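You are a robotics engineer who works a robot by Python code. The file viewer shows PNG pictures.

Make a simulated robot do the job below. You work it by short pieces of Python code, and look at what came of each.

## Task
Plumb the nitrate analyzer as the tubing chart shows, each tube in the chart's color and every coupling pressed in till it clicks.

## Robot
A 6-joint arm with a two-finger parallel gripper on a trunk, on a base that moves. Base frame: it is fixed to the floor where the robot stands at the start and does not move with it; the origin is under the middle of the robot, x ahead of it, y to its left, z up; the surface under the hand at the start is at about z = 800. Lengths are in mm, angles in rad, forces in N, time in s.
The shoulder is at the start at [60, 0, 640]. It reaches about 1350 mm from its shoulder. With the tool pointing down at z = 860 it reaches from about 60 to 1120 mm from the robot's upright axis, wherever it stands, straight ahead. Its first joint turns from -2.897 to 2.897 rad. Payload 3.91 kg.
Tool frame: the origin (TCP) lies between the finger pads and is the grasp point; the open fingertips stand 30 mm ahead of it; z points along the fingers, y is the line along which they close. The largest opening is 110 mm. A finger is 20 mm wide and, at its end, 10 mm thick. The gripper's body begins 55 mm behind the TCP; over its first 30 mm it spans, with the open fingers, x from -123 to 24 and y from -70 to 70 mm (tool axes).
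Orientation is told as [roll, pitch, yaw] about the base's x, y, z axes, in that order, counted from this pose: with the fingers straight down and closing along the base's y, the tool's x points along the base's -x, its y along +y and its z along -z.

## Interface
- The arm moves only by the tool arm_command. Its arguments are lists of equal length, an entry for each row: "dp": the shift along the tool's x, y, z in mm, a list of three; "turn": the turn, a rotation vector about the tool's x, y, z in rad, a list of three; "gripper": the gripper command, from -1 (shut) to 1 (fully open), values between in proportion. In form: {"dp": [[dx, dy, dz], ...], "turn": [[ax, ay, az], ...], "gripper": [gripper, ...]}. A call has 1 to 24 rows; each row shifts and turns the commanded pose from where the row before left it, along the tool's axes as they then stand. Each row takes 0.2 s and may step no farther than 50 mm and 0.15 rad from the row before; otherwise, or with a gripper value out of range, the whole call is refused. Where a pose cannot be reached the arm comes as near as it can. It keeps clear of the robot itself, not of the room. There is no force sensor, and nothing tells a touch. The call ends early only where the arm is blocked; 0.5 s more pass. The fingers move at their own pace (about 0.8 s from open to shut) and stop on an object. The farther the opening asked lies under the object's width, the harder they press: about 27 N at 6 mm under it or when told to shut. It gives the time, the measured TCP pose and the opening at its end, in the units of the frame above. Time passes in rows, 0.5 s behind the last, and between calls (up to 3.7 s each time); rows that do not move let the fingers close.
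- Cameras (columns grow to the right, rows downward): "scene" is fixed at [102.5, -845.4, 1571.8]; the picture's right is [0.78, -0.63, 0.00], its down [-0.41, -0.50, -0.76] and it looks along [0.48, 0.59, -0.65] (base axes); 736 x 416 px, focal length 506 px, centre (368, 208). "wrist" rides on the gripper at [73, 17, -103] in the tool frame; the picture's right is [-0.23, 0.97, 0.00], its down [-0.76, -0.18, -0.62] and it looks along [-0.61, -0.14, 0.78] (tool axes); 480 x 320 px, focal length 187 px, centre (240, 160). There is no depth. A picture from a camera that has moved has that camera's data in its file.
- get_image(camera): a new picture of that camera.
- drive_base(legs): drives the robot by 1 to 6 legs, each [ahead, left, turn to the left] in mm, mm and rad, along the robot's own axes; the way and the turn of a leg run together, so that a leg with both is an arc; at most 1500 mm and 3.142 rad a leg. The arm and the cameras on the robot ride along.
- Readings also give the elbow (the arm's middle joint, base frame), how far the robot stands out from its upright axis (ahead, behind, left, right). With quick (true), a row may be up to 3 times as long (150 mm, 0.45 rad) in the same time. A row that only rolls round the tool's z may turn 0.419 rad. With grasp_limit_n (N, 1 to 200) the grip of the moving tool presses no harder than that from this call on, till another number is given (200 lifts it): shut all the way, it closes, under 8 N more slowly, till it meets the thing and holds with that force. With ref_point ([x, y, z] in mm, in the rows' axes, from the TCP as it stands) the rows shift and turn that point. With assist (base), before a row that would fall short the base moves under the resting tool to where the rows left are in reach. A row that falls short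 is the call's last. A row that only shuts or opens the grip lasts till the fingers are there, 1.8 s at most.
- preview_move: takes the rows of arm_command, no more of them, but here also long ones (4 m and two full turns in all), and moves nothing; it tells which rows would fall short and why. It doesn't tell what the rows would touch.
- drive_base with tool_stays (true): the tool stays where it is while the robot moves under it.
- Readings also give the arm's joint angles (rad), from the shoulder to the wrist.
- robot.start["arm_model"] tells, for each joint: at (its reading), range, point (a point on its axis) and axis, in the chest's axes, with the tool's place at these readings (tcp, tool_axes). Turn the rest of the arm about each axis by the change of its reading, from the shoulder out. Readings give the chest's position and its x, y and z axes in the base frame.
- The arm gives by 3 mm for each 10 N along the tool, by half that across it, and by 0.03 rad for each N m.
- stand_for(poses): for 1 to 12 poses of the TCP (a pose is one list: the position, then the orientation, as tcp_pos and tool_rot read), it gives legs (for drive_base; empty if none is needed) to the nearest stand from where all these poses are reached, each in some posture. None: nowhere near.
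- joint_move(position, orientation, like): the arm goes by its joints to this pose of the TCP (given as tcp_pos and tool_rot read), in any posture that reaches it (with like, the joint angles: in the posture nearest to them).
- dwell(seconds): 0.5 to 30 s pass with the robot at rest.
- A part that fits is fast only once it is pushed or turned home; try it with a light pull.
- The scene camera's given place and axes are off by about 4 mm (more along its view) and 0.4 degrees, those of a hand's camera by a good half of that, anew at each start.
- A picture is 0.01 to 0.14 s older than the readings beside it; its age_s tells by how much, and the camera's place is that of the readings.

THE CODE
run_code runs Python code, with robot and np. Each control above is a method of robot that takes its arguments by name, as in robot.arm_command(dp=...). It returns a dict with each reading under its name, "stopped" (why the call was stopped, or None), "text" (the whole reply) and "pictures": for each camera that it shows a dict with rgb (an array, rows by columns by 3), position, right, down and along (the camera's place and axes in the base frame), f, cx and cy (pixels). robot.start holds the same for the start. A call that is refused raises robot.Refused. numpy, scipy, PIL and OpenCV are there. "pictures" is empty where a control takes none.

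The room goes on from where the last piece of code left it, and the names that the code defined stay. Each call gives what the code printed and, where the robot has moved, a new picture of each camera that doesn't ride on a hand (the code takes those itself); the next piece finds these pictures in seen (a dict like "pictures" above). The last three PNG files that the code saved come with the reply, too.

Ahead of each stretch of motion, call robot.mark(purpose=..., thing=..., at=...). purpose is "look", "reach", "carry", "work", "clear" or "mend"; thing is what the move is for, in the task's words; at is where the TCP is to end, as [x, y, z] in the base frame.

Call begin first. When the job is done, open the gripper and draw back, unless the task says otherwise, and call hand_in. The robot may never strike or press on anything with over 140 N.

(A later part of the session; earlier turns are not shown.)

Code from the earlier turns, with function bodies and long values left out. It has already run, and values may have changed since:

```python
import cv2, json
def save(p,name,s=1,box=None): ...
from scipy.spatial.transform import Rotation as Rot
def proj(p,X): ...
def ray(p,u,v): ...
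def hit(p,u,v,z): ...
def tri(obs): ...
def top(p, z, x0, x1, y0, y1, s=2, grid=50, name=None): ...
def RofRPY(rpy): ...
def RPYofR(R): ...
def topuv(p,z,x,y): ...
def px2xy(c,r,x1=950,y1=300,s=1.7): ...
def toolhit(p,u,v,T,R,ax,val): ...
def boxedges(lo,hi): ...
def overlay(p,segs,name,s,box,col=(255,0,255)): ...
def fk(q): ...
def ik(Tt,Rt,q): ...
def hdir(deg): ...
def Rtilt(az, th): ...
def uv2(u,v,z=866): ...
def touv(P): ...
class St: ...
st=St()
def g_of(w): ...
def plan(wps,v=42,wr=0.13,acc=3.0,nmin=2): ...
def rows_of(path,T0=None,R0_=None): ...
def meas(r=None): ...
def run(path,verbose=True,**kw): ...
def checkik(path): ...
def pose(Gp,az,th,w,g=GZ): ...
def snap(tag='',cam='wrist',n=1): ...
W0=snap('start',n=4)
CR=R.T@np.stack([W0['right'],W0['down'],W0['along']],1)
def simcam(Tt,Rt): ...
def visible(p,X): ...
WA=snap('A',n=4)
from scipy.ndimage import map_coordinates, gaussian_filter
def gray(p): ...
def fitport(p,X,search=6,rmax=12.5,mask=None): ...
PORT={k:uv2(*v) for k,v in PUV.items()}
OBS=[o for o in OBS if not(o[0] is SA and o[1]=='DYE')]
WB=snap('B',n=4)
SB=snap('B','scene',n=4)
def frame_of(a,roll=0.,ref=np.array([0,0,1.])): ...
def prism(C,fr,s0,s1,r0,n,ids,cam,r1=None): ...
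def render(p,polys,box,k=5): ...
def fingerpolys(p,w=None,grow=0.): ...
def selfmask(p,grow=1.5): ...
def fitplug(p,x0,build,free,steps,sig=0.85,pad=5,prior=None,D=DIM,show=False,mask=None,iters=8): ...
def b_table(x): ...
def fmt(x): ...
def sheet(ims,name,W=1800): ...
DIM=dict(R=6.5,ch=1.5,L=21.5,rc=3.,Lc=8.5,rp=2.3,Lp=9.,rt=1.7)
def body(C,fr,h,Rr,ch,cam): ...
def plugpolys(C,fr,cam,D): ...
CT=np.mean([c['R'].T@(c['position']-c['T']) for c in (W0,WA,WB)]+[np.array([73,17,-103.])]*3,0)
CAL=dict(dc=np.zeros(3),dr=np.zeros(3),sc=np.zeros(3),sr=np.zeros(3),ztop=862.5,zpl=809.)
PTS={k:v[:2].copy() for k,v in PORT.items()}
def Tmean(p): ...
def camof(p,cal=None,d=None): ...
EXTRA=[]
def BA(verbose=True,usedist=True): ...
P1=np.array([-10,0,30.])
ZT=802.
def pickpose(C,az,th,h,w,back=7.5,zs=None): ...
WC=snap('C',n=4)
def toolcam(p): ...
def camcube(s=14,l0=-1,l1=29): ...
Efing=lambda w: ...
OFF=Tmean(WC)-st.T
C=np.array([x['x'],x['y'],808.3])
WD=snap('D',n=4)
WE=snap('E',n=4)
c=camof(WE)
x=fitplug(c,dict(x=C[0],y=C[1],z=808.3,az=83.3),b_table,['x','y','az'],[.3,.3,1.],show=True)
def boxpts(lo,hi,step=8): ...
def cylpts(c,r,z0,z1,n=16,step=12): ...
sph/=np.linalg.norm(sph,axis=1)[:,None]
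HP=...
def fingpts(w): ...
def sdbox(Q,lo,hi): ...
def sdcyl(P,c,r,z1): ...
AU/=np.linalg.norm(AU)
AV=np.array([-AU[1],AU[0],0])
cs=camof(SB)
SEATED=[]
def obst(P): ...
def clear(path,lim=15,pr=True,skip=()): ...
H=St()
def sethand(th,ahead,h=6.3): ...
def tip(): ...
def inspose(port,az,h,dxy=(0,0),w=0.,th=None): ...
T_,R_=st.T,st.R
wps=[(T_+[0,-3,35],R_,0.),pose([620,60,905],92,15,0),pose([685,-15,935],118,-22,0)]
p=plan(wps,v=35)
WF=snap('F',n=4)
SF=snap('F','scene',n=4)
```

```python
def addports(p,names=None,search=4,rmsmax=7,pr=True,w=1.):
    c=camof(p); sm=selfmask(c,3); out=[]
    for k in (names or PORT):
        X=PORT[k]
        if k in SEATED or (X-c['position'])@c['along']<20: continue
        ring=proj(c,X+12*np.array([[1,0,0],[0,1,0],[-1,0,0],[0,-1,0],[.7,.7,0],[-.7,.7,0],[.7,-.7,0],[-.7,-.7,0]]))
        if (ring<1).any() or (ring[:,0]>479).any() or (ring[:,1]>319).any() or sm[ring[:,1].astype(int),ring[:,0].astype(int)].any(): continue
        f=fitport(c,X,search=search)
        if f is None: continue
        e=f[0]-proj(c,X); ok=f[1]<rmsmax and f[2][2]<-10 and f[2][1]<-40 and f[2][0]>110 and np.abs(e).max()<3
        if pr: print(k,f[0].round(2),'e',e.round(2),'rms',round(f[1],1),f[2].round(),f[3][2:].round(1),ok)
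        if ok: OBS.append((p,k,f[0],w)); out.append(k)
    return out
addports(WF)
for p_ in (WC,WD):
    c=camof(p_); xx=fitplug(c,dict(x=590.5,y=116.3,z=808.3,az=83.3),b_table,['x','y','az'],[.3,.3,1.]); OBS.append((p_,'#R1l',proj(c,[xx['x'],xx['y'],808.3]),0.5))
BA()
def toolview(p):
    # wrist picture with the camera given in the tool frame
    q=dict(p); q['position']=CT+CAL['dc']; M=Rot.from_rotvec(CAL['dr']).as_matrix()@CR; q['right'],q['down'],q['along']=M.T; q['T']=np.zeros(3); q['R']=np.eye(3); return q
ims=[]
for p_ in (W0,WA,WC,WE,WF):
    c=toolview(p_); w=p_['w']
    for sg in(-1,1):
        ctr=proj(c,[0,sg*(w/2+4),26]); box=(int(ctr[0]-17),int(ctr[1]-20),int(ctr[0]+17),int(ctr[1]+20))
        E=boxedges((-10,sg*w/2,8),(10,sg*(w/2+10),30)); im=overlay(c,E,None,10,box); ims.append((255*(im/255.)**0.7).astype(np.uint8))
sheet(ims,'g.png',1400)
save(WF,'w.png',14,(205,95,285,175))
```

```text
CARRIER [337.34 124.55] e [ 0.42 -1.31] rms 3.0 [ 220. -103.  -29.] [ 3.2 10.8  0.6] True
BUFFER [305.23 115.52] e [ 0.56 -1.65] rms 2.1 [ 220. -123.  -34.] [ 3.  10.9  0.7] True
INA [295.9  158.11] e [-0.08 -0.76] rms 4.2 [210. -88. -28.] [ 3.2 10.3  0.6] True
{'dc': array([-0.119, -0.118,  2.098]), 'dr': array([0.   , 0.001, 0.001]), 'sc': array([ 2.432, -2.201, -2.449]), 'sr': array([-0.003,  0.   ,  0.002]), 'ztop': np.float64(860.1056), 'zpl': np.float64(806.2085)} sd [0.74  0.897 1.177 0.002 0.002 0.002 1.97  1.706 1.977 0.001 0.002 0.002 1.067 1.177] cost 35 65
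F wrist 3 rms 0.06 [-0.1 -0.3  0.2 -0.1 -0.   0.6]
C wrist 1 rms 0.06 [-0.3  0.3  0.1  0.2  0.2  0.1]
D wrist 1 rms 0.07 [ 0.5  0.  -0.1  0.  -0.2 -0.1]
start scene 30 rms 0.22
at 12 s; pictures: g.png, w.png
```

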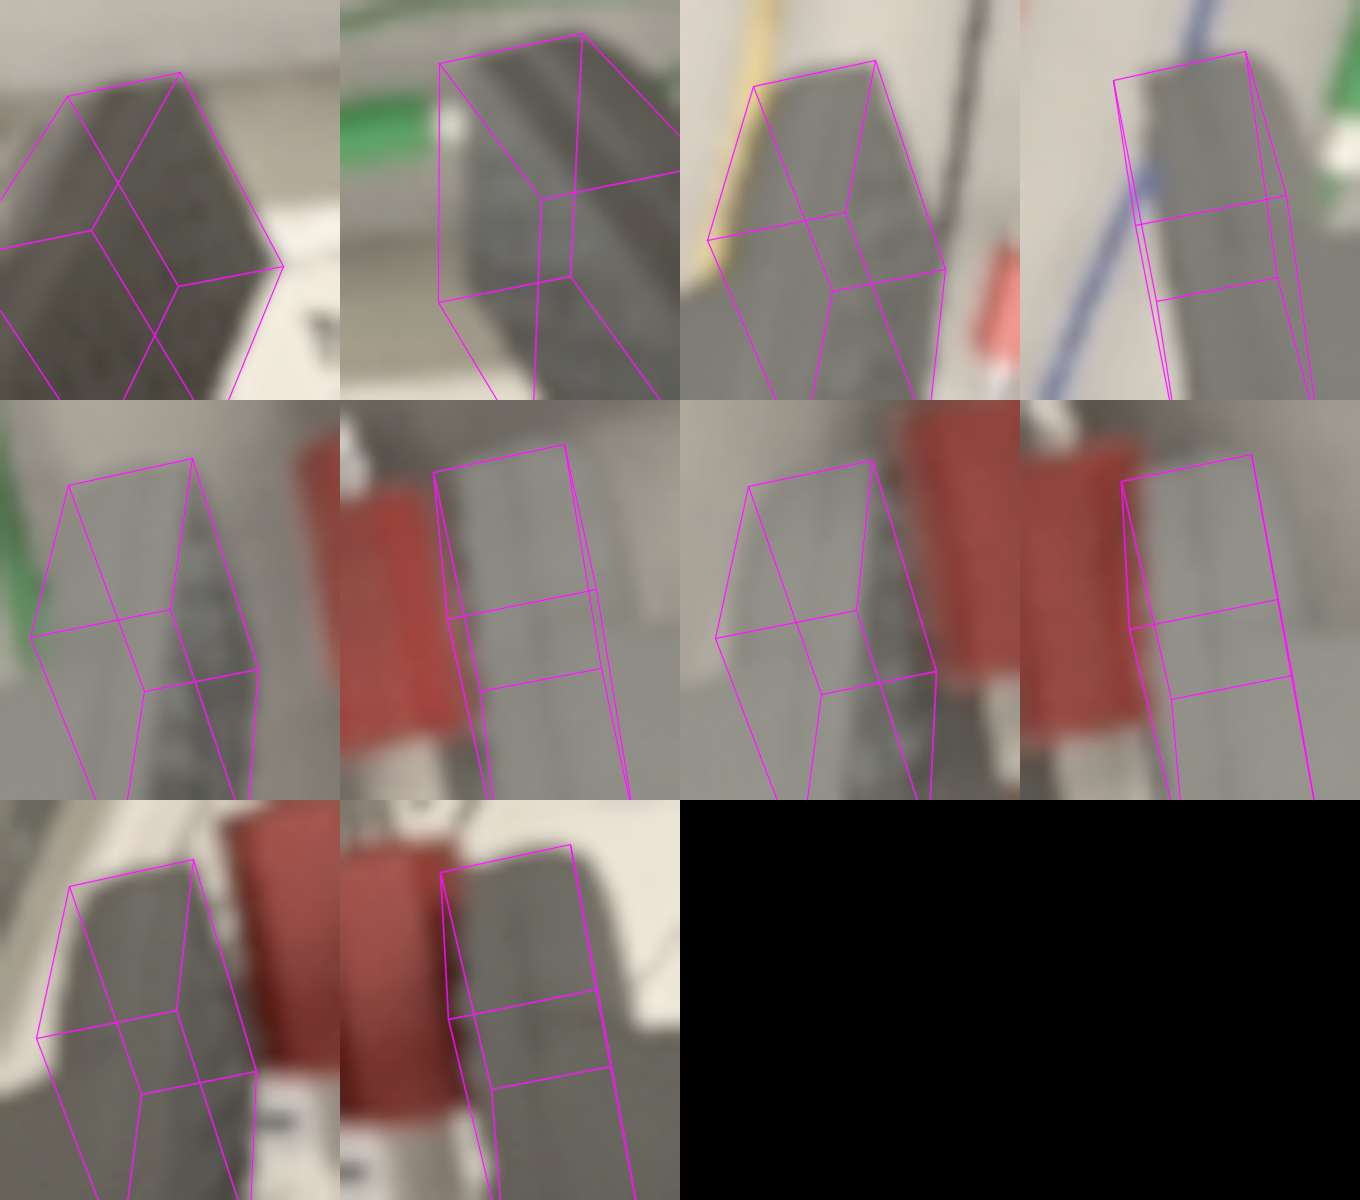

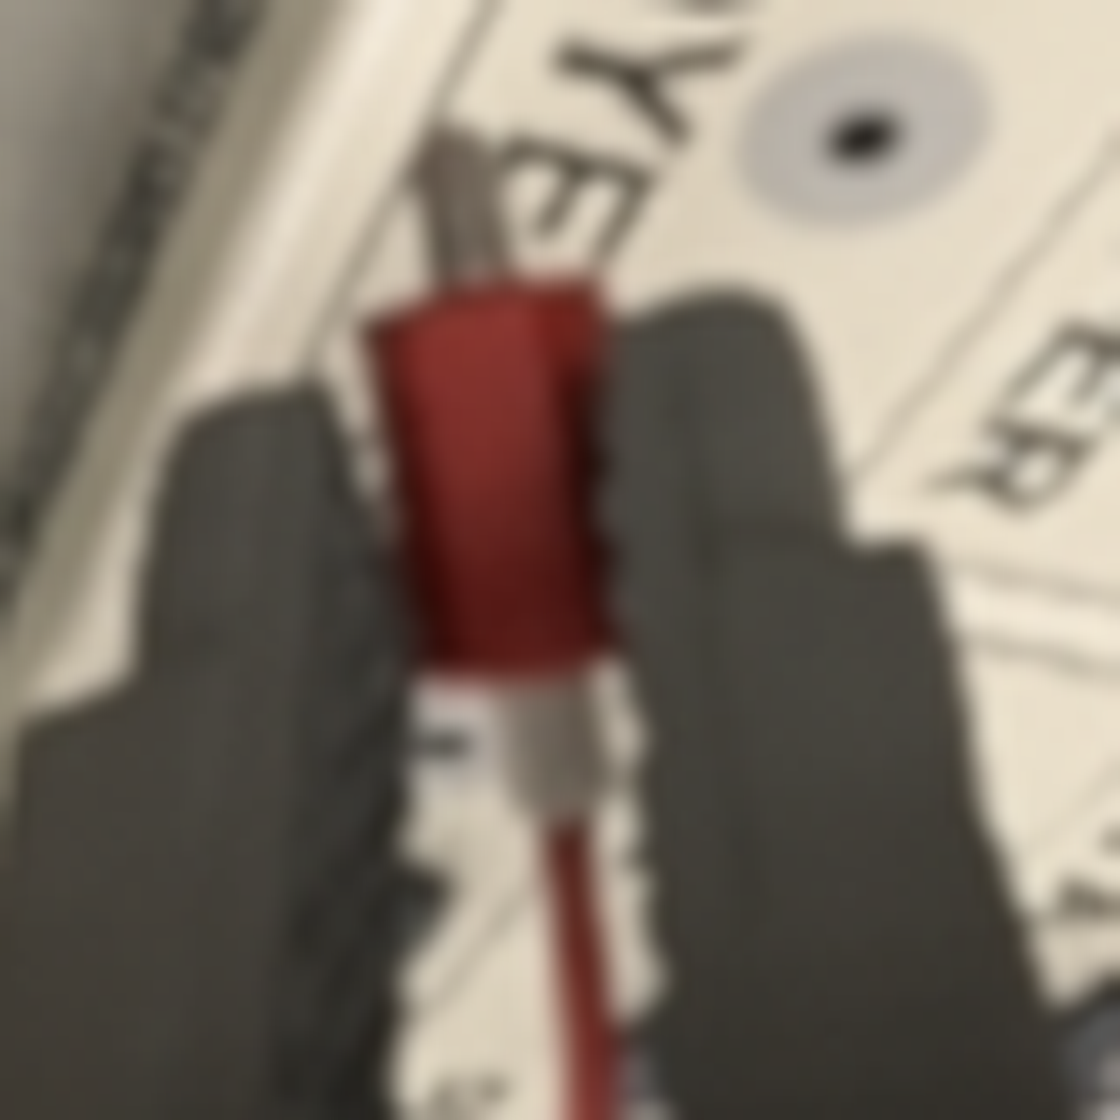

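```python
def edgepts(p,A,B,n=5,half=3.5):
    """sub-pixel strongest edge near tool-frame segment A-B; returns list of (s, uv)"""
    c=toolview(p); g=p['rgb'].astype(float); a,b=proj(c,np.array([A,B])); t=(b-a)/np.linalg.norm(b-a); nrm=np.array([-t[1],t[0]])
    o=np.arange(-half-1,half+1.01,.1); ss=np.linspace(0,1,n*3)
    P=(a[None,None]+ss[:,None,None]*(b-a)+o[None,:,None]*nrm)-.5
    prof=np.stack([map_coordinates(g[...,k],[P[...,1],P[...,0]],order=3).mean(0) for k in range(3)],-1).mean(-1)
    d=np.abs(np.gradient(prof)); i=np.argmax(d[10:-10])+10; lo,hi=max(i-10,0),i+11; wgt=np.maximum(d[lo:hi]-d[i]*.5,0); off=(o[lo:hi]*wgt).sum()/wgt.sum()
    return (a+b)/2+off*nrm,off,d[i]*10
FE=[]
for p_ in (W0,WA,WB,WF):
    w=p_['w']/2
    E={'Ltip':((5,-w,30),(-6,-w,30)),'Lback':((-10,-w,22),(-10,-w,0)),'Ltop':((10,-w-2,30),(10,-w-6,30)),'Rtop':((10,w+3,30),(10,w+7,30))}
    if w>30: E.update({'Rtip':((5,w,30),(-6,w,30)),'Rback':((-10,w,22),(-10,w,0))})
    else: E.update({'Rfront':((10,w,25),(10,w,0))})
    E.update({'Lout':((10,-w-10,24),(10,-w-10,14)),'Rout':((10,w+10,24),(10,w+10,14))})
    for k,(A,B) in E.items():
        uv,off,stn=edgepts(p_,np.array(A,float),np.array(B,float)); print(p_['tag'],k,round(off,2),round(stn)); FE.append((p_,k,np.array(A,float),np.array(B,float),uv,stn))
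def body(C,fr,h,Rr,ch,cam): return prism(C,fr,-h,h,Rr,6,[1,2,3,4,5,6],cam)
DIM.update(R=7.,L=22.,rc=3.2,Lc=8.5,rp=2.4,Lp=9.)
ims=[]
for p_,X in ((WD,(590,116.5)),(WC,(590.5,116)),(WB,(590.5,116)),(WB,(661.3,73))):
    c=camof(p_); xx=dict(x=X[0],y=X[1],z=806.1,az=83.3,roll=0.,**DIM)
    xx=fitplug(c,xx,b_table,['x','y','az'],[.3,.3,1.])
    xx=fitplug(c,xx,b_table,['x','y','az','R','L','rc','Lc','roll'],[.3,.3,1.,.3,.4,.3,.4,4],show=True); print(fmt(xx)); ims.append(xx['img'])
sheet(ims,'f.png')
```

```text
start Ltip 0.07 44
start Lback 1.07 76
start Ltop 0.15 39
start Rtop -0.35 31
start Rtip -2.61 21
start Rback -3.72 45
start Lout 2.94 17
start Rout -2.04 27
A Ltip -0.14 34
A Lback 0.28 49
A Ltop 0.36 42
A Rtop -0.4 26
A Rfront -2.13 36
A Lout -1.06 43
A Rout -2.95 24
B Ltip -0.05 41
B Lback 0.18 38
B Ltop 0.55 4
B Rtop -0.24 13
B Rfront -3.36 9
B Lout -0.79 30
B Rout -3.64 13
F Ltip -2.27 21
F Lback -0.15 39
F Ltop 0.22 57
F Rtop -0.18 59
F Rfront -1.54 17
F Lout -1.4 53
F Rout -2.89 57
{'x': 590.66, 'y': 116.98, 'z': 806.1, 'az': 82.84, 'roll': -8.19, 'R': 7.47, 'ch': 1.5, 'L': 21.8, 'rc': 3.68, 'Lc': 8.61, 'rp': 2.4, 'Lp': 9.0, 'rt': 1.7, 'rms': 7.88, 'sd': [0.05, 0.06, 0.17, 0.21, 0.13, 0.08, 0.14, 3.72]}
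{'x': 590.83, 'y': 116.96, 'z': 806.1, 'az': 83.61, 'roll': -8.5, 'R': 6.97, 'ch': 1.5, 'L': 21.79, 'rc': 3.32, 'Lc': 8.72, 'rp': 2.4, 'Lp': 9.0, 'rt': 1.7, 'rms': 8.15, 'sd': [0.1, 0.09, 0.38, 0.5, 0.17, 0.21, 0.2, 6.87]}
{'x': 590.63, 'y': 116.88, 'z': 806.1, 'az': 83.25, 'roll': -7.17, 'R': 6.45, 'ch': 1.5, 'L': 21.11, 'rc': 2.92, 'Lc': 9.01, 'rp': 2.4, 'Lp': 9.0, 'rt': 1.7, 'rms': 6.8, 'sd': [0.08, 0.11, 0.3, 0.16, 0.22, 0.13, 0.21, 4.57]}
{'x': 660.71, 'y': 73.16, 'z': 806.1, 'az': 86.6, 'roll': -2.41, 'R': 6.62, 'ch': 1.5, 'L': 21.73, 'rc': 2.84, 'Lc': 8.98, 'rp': 2.4, 'Lp': 9.0, 'rt': 1.7, 'rms': 7.2, 'sd': [0.08, 0.13, 0.28, 0.13, 0.25, 0.11, 0.16, 1.96]}
at 12 s; pictures: f.png
```

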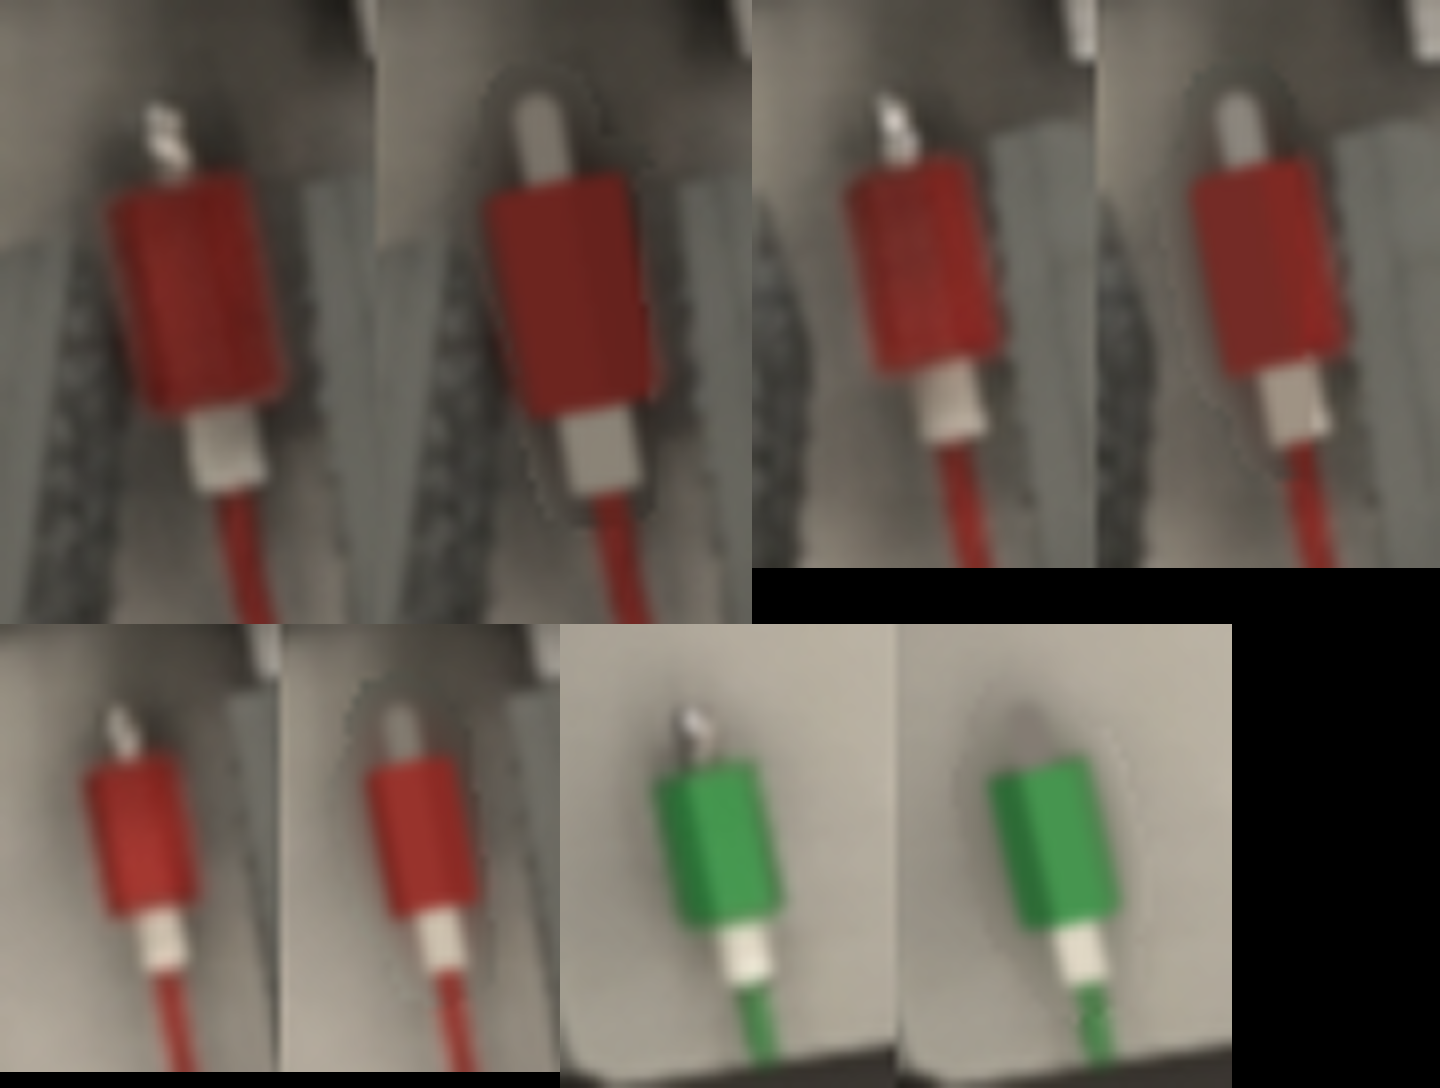

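```python
USE=[e for e in FE if (e[0]['tag'],e[1]) in {('start','Ltip'),('start','Lback'),('start','Rtip'),('start','Rback'),('A','Ltip'),('A','Lback'),('A','Rfront'),('B','Ltip'),('B','Lback'),('F','Lback'),('F','Ltop'),('F','Rtop'),('start','Ltop'),('A','Rtop')}]
def fingres(cal):
    q=dict(f=W0['f'],cx=240.,cy=160.,position=CT+cal['dc']); q['right'],q['down'],q['along']=(Rot.from_rotvec(cal['dr']).as_matrix()@CR).T
    def one(ins):
        r=[]
        for p_,k,A,B,uv,stn in USE:
            sh=np.array([0,0,-0.2]) if 'top' in k else np.array([0,np.sign(A[1])*ins,0])
            a,b=proj(q,np.array([A+sh,B+sh])); t=(b-a)/np.linalg.norm(b-a); r.append((uv-a)@np.array([-t[1],t[0]]))
        return np.array(r)
    r0=one(0.); d=one(1.)-r0; ins=-(r0@d)/(d@d); fingres.ins=ins
    return (r0+ins*d)/0.35
EXTRA[:]=[fingres]
BA(); print(fingres(CAL).round(1),fingres.ins)
DIM.update(R=7.3,L=22.,rc=3.4,Lc=8.7,rp=2.4,Lp=9.)
def b_hand(x):
    D=dict(DIM); D.update({k:x[k] for k in DIM if k in x}); t=np.radians(x['th']); a=np.array([np.cos(t),0,np.sin(t)]); dn=np.array([-np.sin(t),0,np.cos(t)])
    t0=np.radians(x.get('th0',x['th'])); a0=np.array([np.cos(t0),0,np.sin(t0)]); dn0=np.array([-np.sin(t0),0,np.cos(t0)])
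    C=P1+x['s']*a0-x['h']*dn0+[0,x['y'],0]; a=a+np.array([0,np.radians(x['yaw']),0])
    return C,frame_of(a,np.radians(x.get('roll',0)),-dn),D
def handmask(p):
    c=toolview(p); m=np.zeros((320,480),np.uint8); w=p['w']+1.0
    q=fingerpolys(c,w=w,grow=0.6)
    for k in (2,3): cv2.fillConvexPoly(m,cv2.convexHull(np.round((q[k]-.5)*16).astype(np.int32)),1,cv2.LINE_8,4)
    return m>0
ims=[]
for p_ in (WE,WF):
    xx=fitplug(toolview(p_),dict(s=9.2,h=4.,y=0.,yaw=0.,th=29.,roll=0.),b_hand,['s','y','yaw'],[.3,.3,1.],mask=handmask(p_),pad=3,show=True); print(fmt(xx)); ims.append(xx['img'])
cE=camof(WE); print('P1 at grasp',cE['T']+cE['R']@P1, camof(WD)['T']+camof(WD)['R']@P1)
c=toolcam(SF); ctr=proj(c,[0,0,20]); box=(int(ctr[0]-20),int(ctr[1]-20),int(ctr[0]+20),int(ctr[1]+20))
C_,fr,D_=b_hand(xx); segs=[(P[i],P[(i+1)%len(P)]) for P,_ in plugpolys(C_,fr,c['position'],D_) for i in range(len(P)) if _<8]+[(C_-fr[0]*19.7,C_+fr[0]*20)]
ims.append(overlay(c,segs+Efing(14),None,18,box)); ims.append(overlay(c,[],None,18,box))
sheet(ims,'f.png',1500)
```

```text
{'dc': array([-0.953, -1.167,  2.664]), 'dr': array([ 0.   ,  0.002, -0.   ]), 'sc': array([ 3.097, -3.345, -2.47 ]), 'sr': array([-0.004,  0.001,  0.003]), 'ztop': np.float64(859.5583), 'zpl': np.float64(805.5532)} sd [0.36  0.266 0.538 0.002 0.002 0.002 1.868 1.317 1.761 0.001 0.002 0.002 0.653 0.73 ] cost 51 79
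F wrist 3 rms 0.05 [-0.1 -0.1  0.   0.1  0.2  1.1]
C wrist 1 rms 0.05 [-0.2  0.2  0.   0.2  0.2  0.1]
D wrist 1 rms 0.08 [ 0.6  0.1 -0.1  0.  -0.3 -0.1]
start scene 30 rms 0.22 
[-0.5  1.5 -0.7  0.2 -2.2 -0.5  0.3 -0.1  1.6 -0.2  0.  -0.7 -0.5  0.6] 0.8255374709218593
{'s': 9.5, 'h': 4.0, 'y': 0.44, 'yaw': 2.8, 'th': 29.0, 'roll': 0.0, 'rms': 9.21, 'sd': [0.06, 0.05, 0.19]}
{'s': 9.24, 'h': 4.0, 'y': 0.26, 'yaw': 1.92, 'th': 29.0, 'roll': 0.0, 'rms': 26.41, 'sd': [0.09, 0.08, 0.32]}
P1 at grasp [589.75  107.261 802.252] [590.09  107.393 802.285]
at 12 s; pictures: f.png
```

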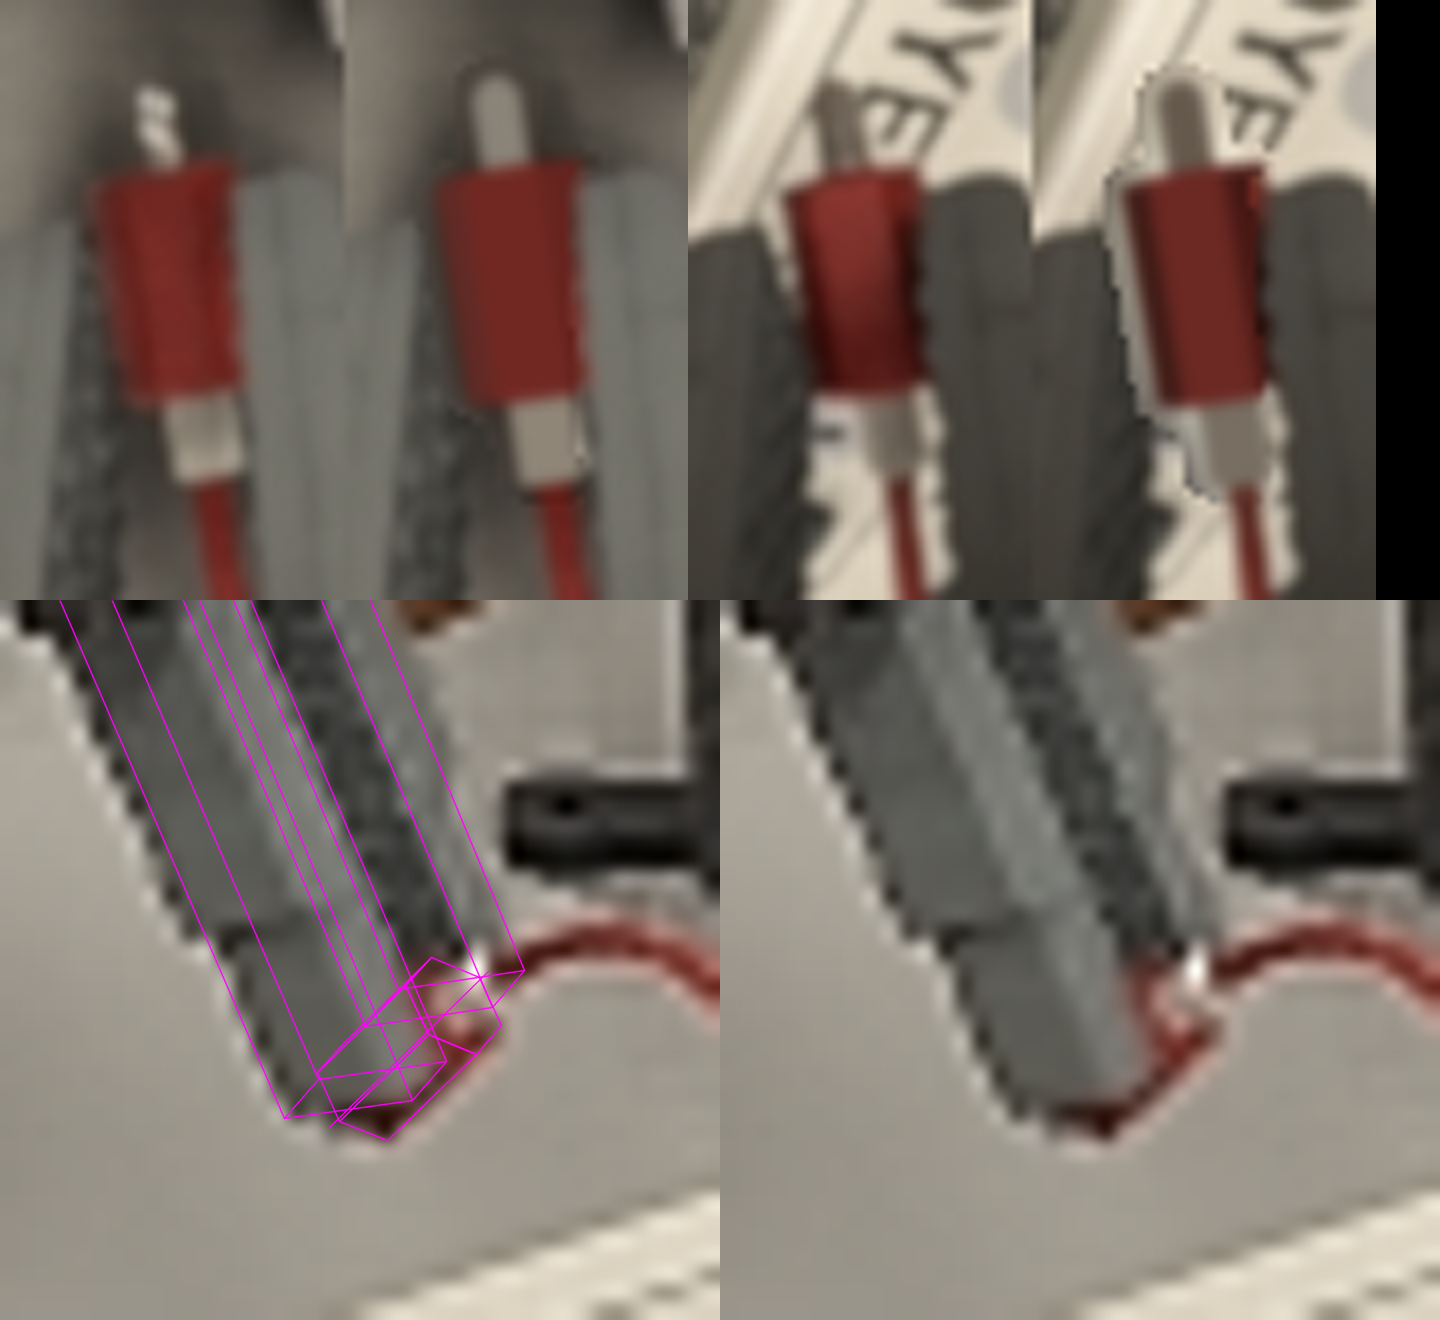

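```python
ZT=799.7
sethand(29,9.3,3.7); OFF=np.array([-2.7,2.2,1.3])
p=plan([inspose('DYE',133,30,dxy=(-8,6),th=-52),inspose('DYE',135,8)],v=25,wr=0.12); checkik(p); clear(p,30)
run(p)
WG=snap('G',n=4); SG=snap('G','scene',n=4)
save(WG,'w.png',8,(150,50,370,180)); save(SG,'s.png',5,(220,60,480,300))
print(Tmean(WG)-st.T); c=camof(WG); print('tip-port',c['T']+c['R']@tip()-PORT['DYE'])
```

```text
rows 9 max joint step 0.17 min j5 0.84 ok [-0.18 -0.01  2.11 -1.33  0.84  1.84]
clear [(19.8, ('fingers', 'analyzer'), 8)]
t 15.0 rows 9 tcp [712.9 -26.6 900.5] err [-0.3  1.6 -0.9] rot err [ 0.001 -0.003  0.004] w 14.0 
[-0.588  1.311 -0.934]
tip-port [ 2.317 -0.751  5.803]
at 15 s; pictures: scene, w.png, s.png
```

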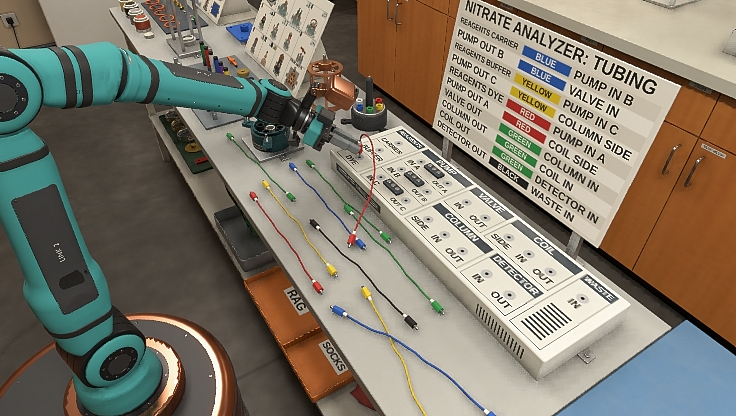

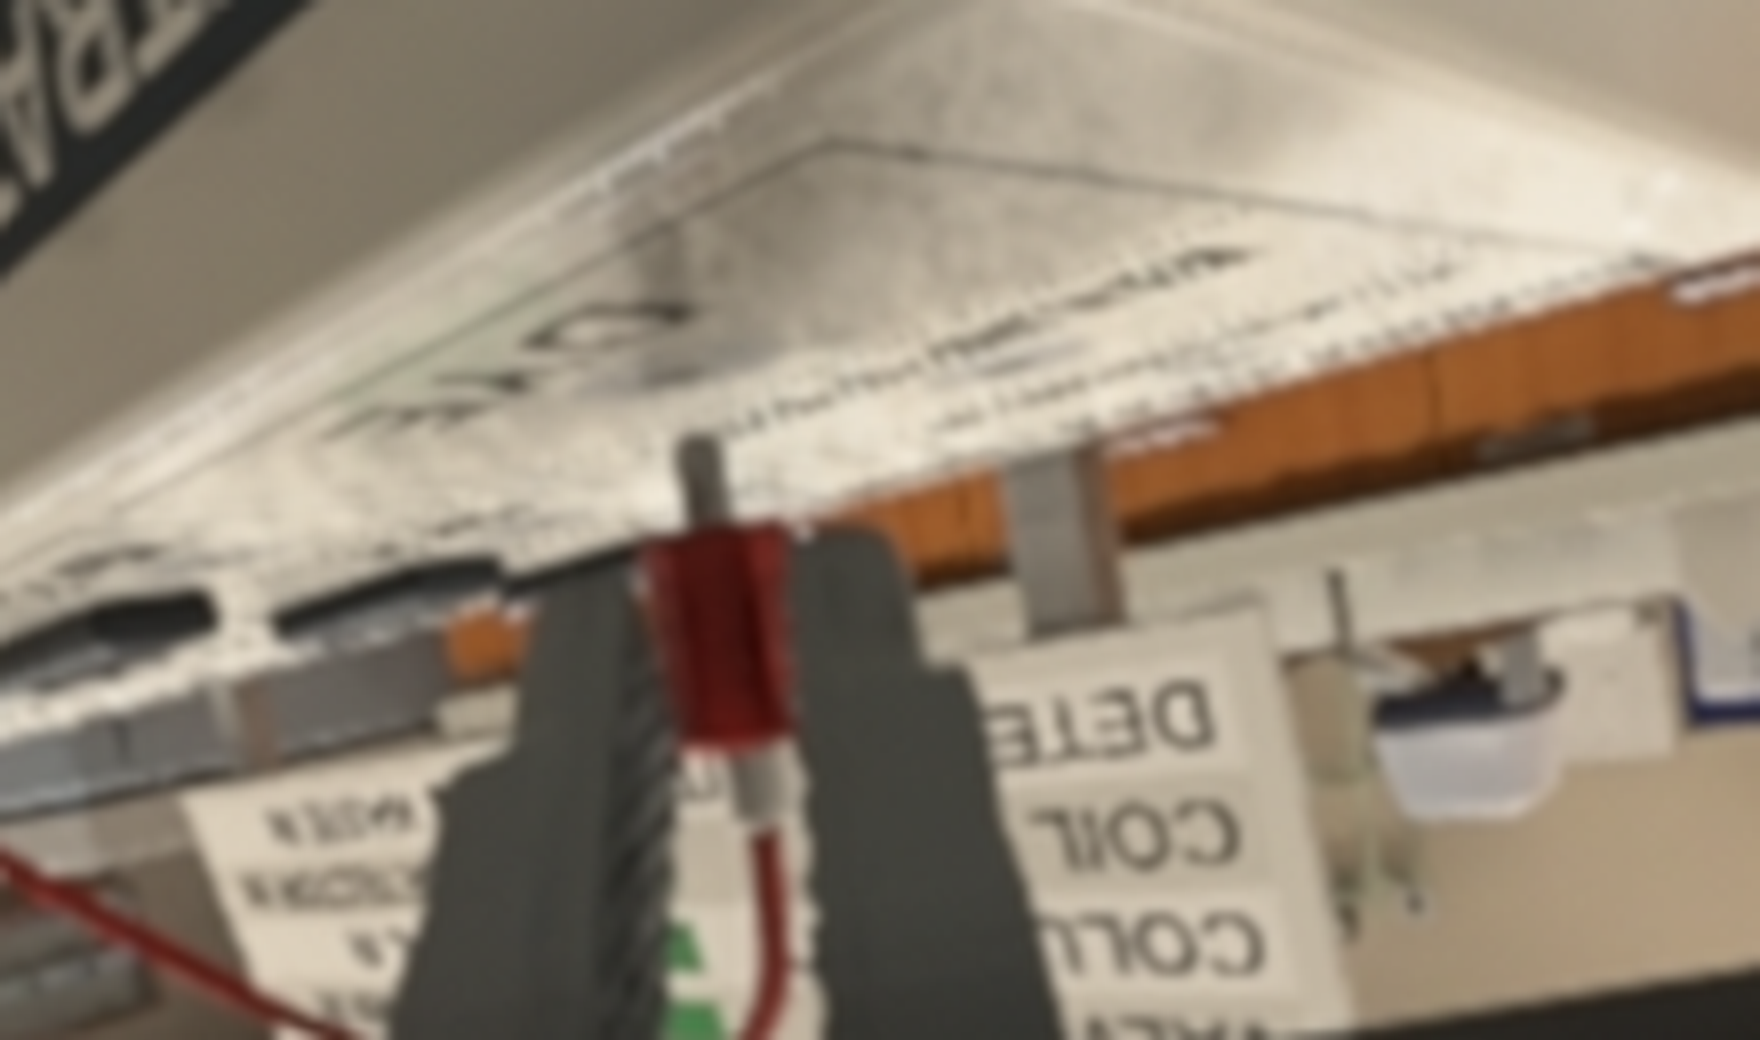

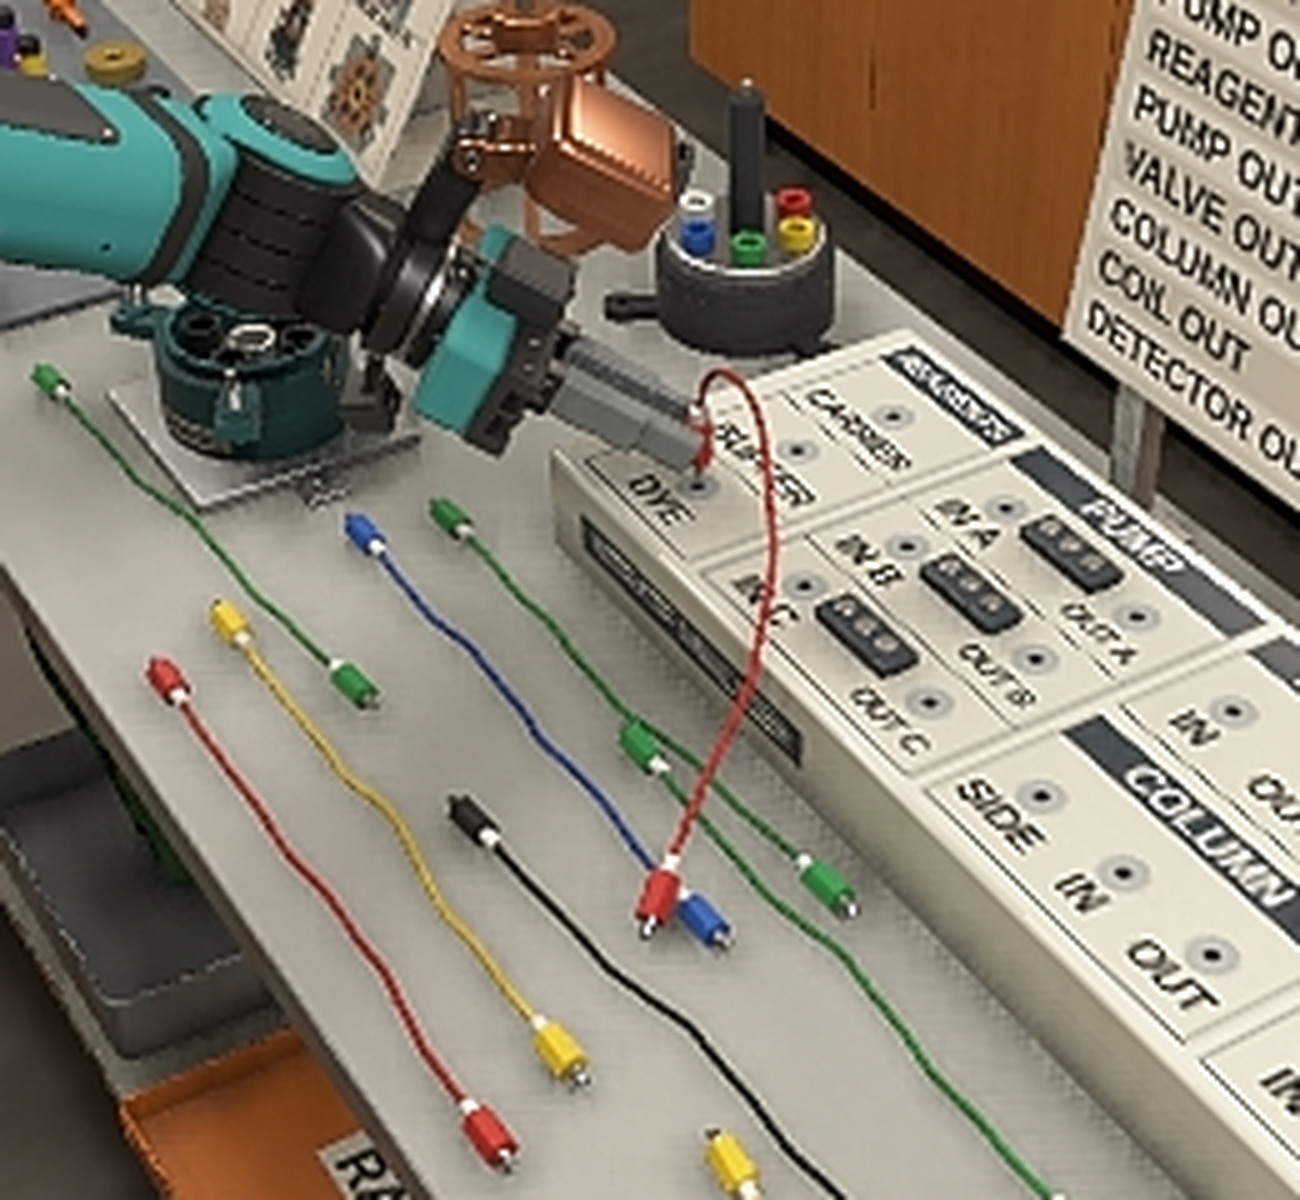

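```python
def circ(X,r,n=24):
    P=[np.array(X)+r*np.array([np.cos(a),np.sin(a),0]) for a in np.linspace(0,2*np.pi,n+1)]; return list(zip(P[:-1],P[1:]))
def checkview(W,S,port,others=()):
    c=camof(W); Tt,Rt=c['T'],c['R']; tp=Tt+Rt@tip(); a=Rt@H.a; X=PORT[port]
    segs=circ(X,11)+circ(X,3)+[(tp,tp-a*39.7)]+circ(tp-a*9,7)+circ(tp-a*31,7)
    for k in others: segs+=circ(PORT[k],11)
    ctr=proj(c,X+[0,0,10]); box=(int(ctr[0]-28),int(ctr[1]-22),int(ctr[0]+28),int(ctr[1]+22))
    ims=[overlay(c,segs,None,15,box)[::-1,::-1],overlay(c,[],None,15,box)[::-1,::-1]]
    s=camof(S); ctr=proj(s,X+[0,0,12]); box=(int(ctr[0]-14),int(ctr[1]-13),int(ctr[0]+14),int(ctr[1]+13))
    ims+=[overlay(s,segs,None,30,box),overlay(s,[],None,30,box)]
    sheet(ims,'f.png',1700); print('tip-port',(tp-X).round(2),'axis',a.round(3))
checkview(WG,SG,'DYE',['BUFFER'])
c=camof(WG); segs=[]
for k in ('DYE','BUFFER','CARRIER','INA','INB','INC'): segs+=circ(PORT[k],11)
overlay(c,segs,'w.png',9,(150,65,350,135))
```

```text
tip-port [ 2.32 -0.75  5.8 ] axis [ 0.003  0.001 -1.   ]
at 15 s; pictures: f.png, w.png
```

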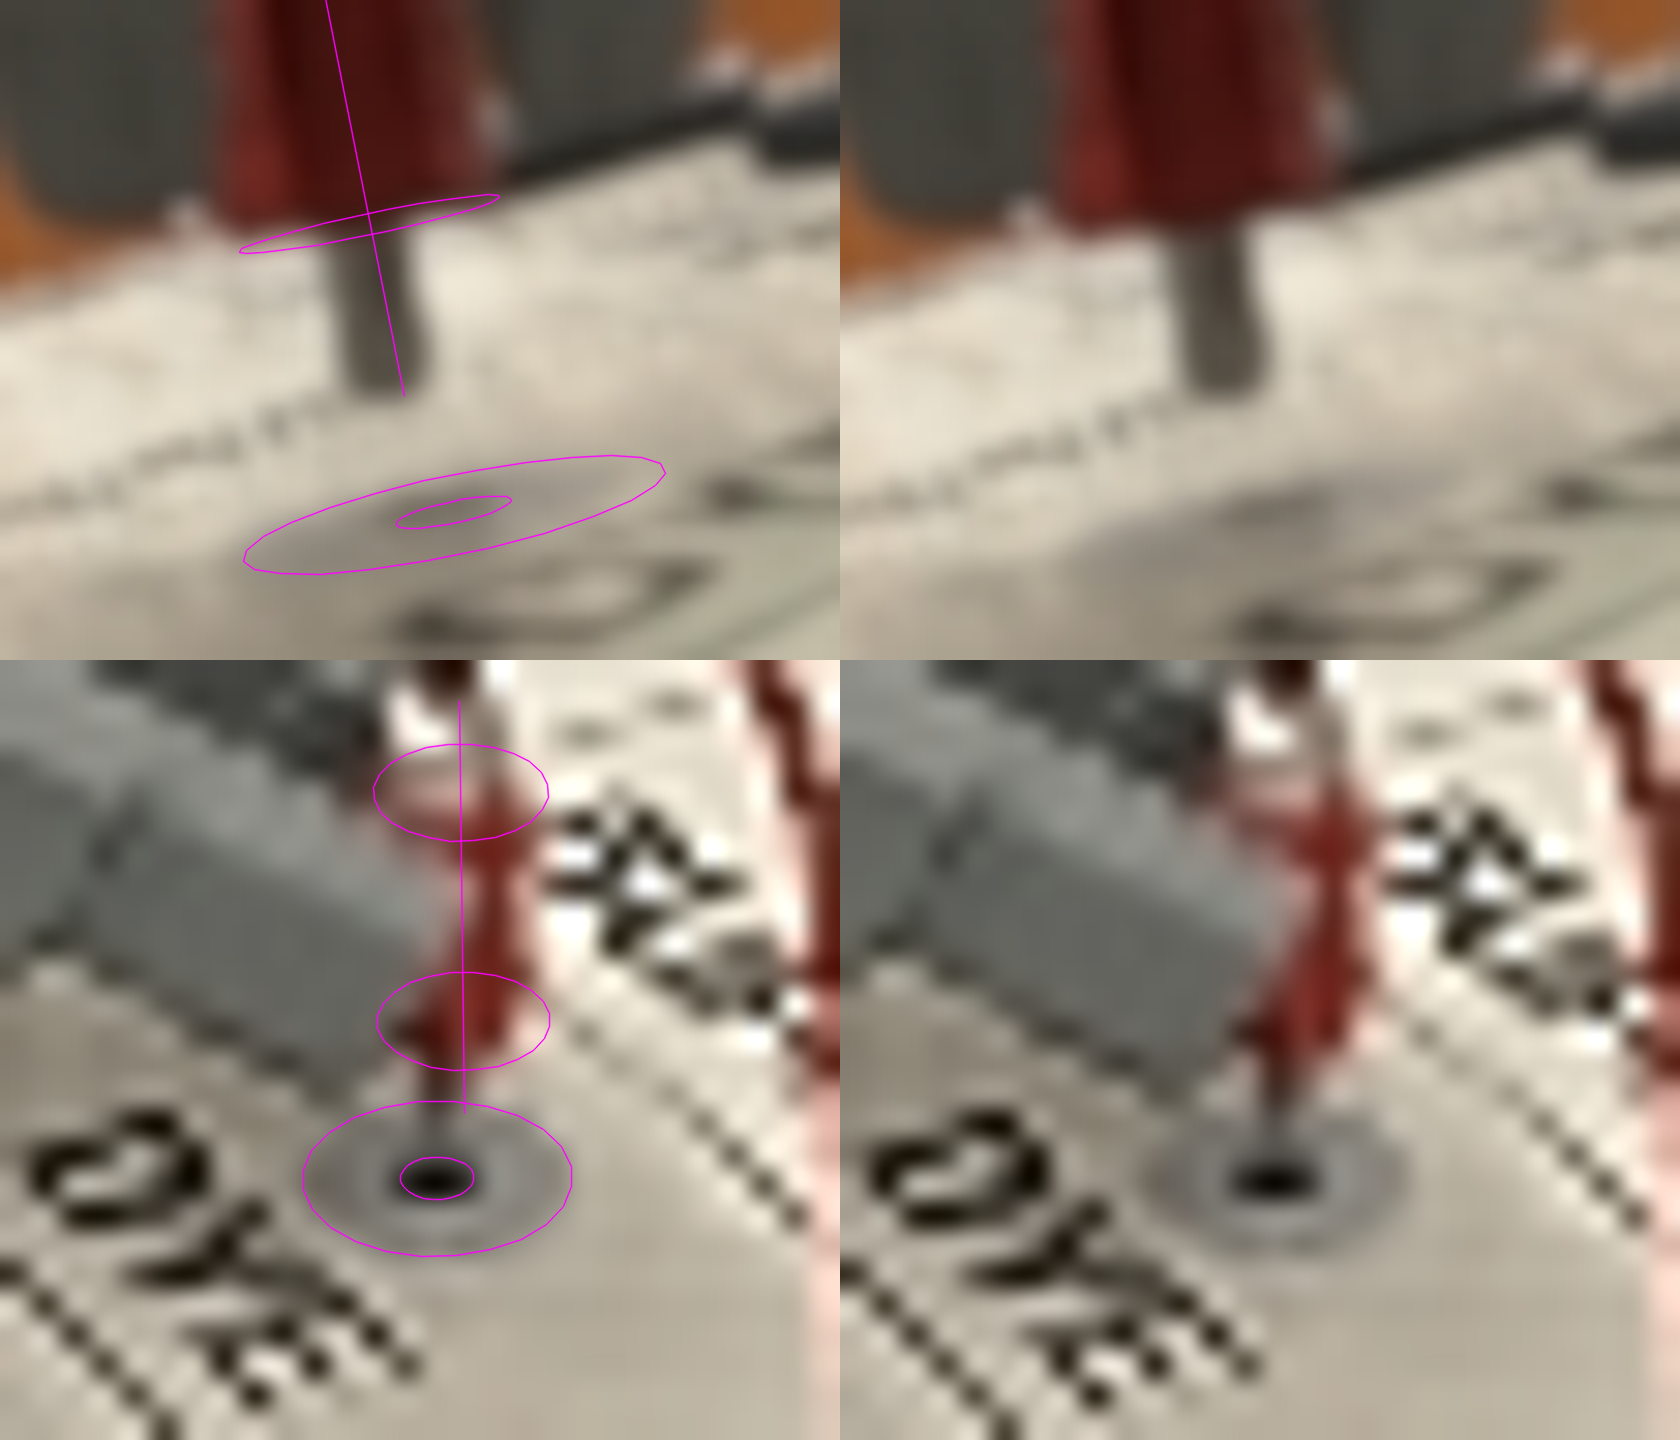

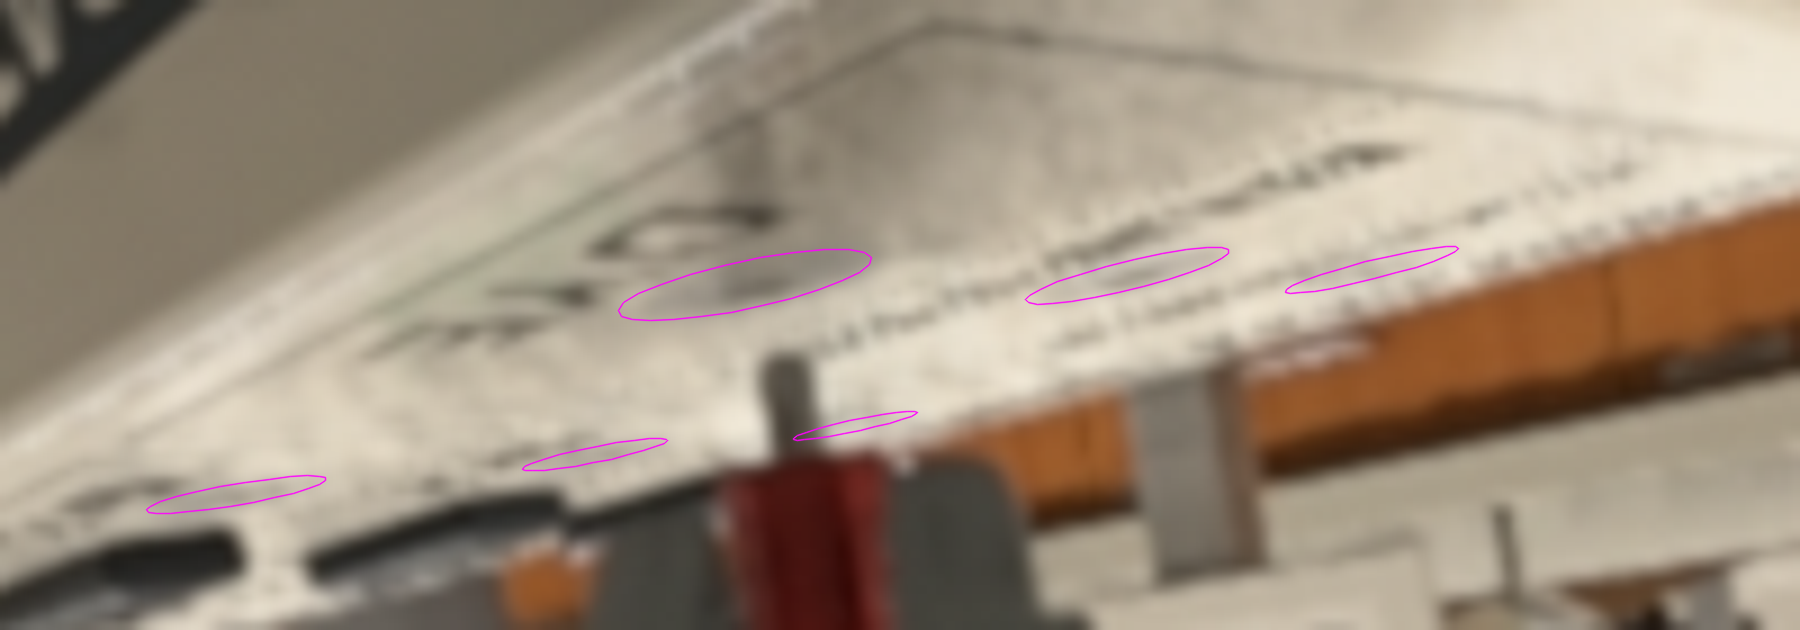

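```python
robot.mark(purpose='work',thing='press red coupling into REAGENTS DYE',at=(meas()[0]+[-1,-1,-15]).round().tolist())
def lat(): v=st.R[:,1].copy(); v[2]=0; return v/np.linalg.norm(v)
def rng(): v=-st.R[:,0].copy(); v[2]=0; return v/np.linalg.norm(v)
d=-1.5*lat()-0.5*rng(); T1=st.T+d
run([(T1+[0,0,-2],st.R,0.),(T1+[0,0,-4.5],st.R,0.),(T1+[0,0,-7],st.R,0.),(T1+[0,0,-9.5],st.R,0.)])
WH=snap('H',n=4); SH=snap('H','scene',n=4); print(Tmean(WH)-st.T); checkview(WH,SH,'DYE')
```

```text
t 16.1 rows 4 tcp [710.7 -27.3 893.7] err [-1.   1.6  1.8] rot err [ 0.001 -0.007  0.008] w 14.0 
[-1.322  2.259  1.789]
tip-port [ 0.36 -0.47 -0.89] axis [ 0.007  0.001 -1.   ]
at 16 s; pictures: scene, f.png
```

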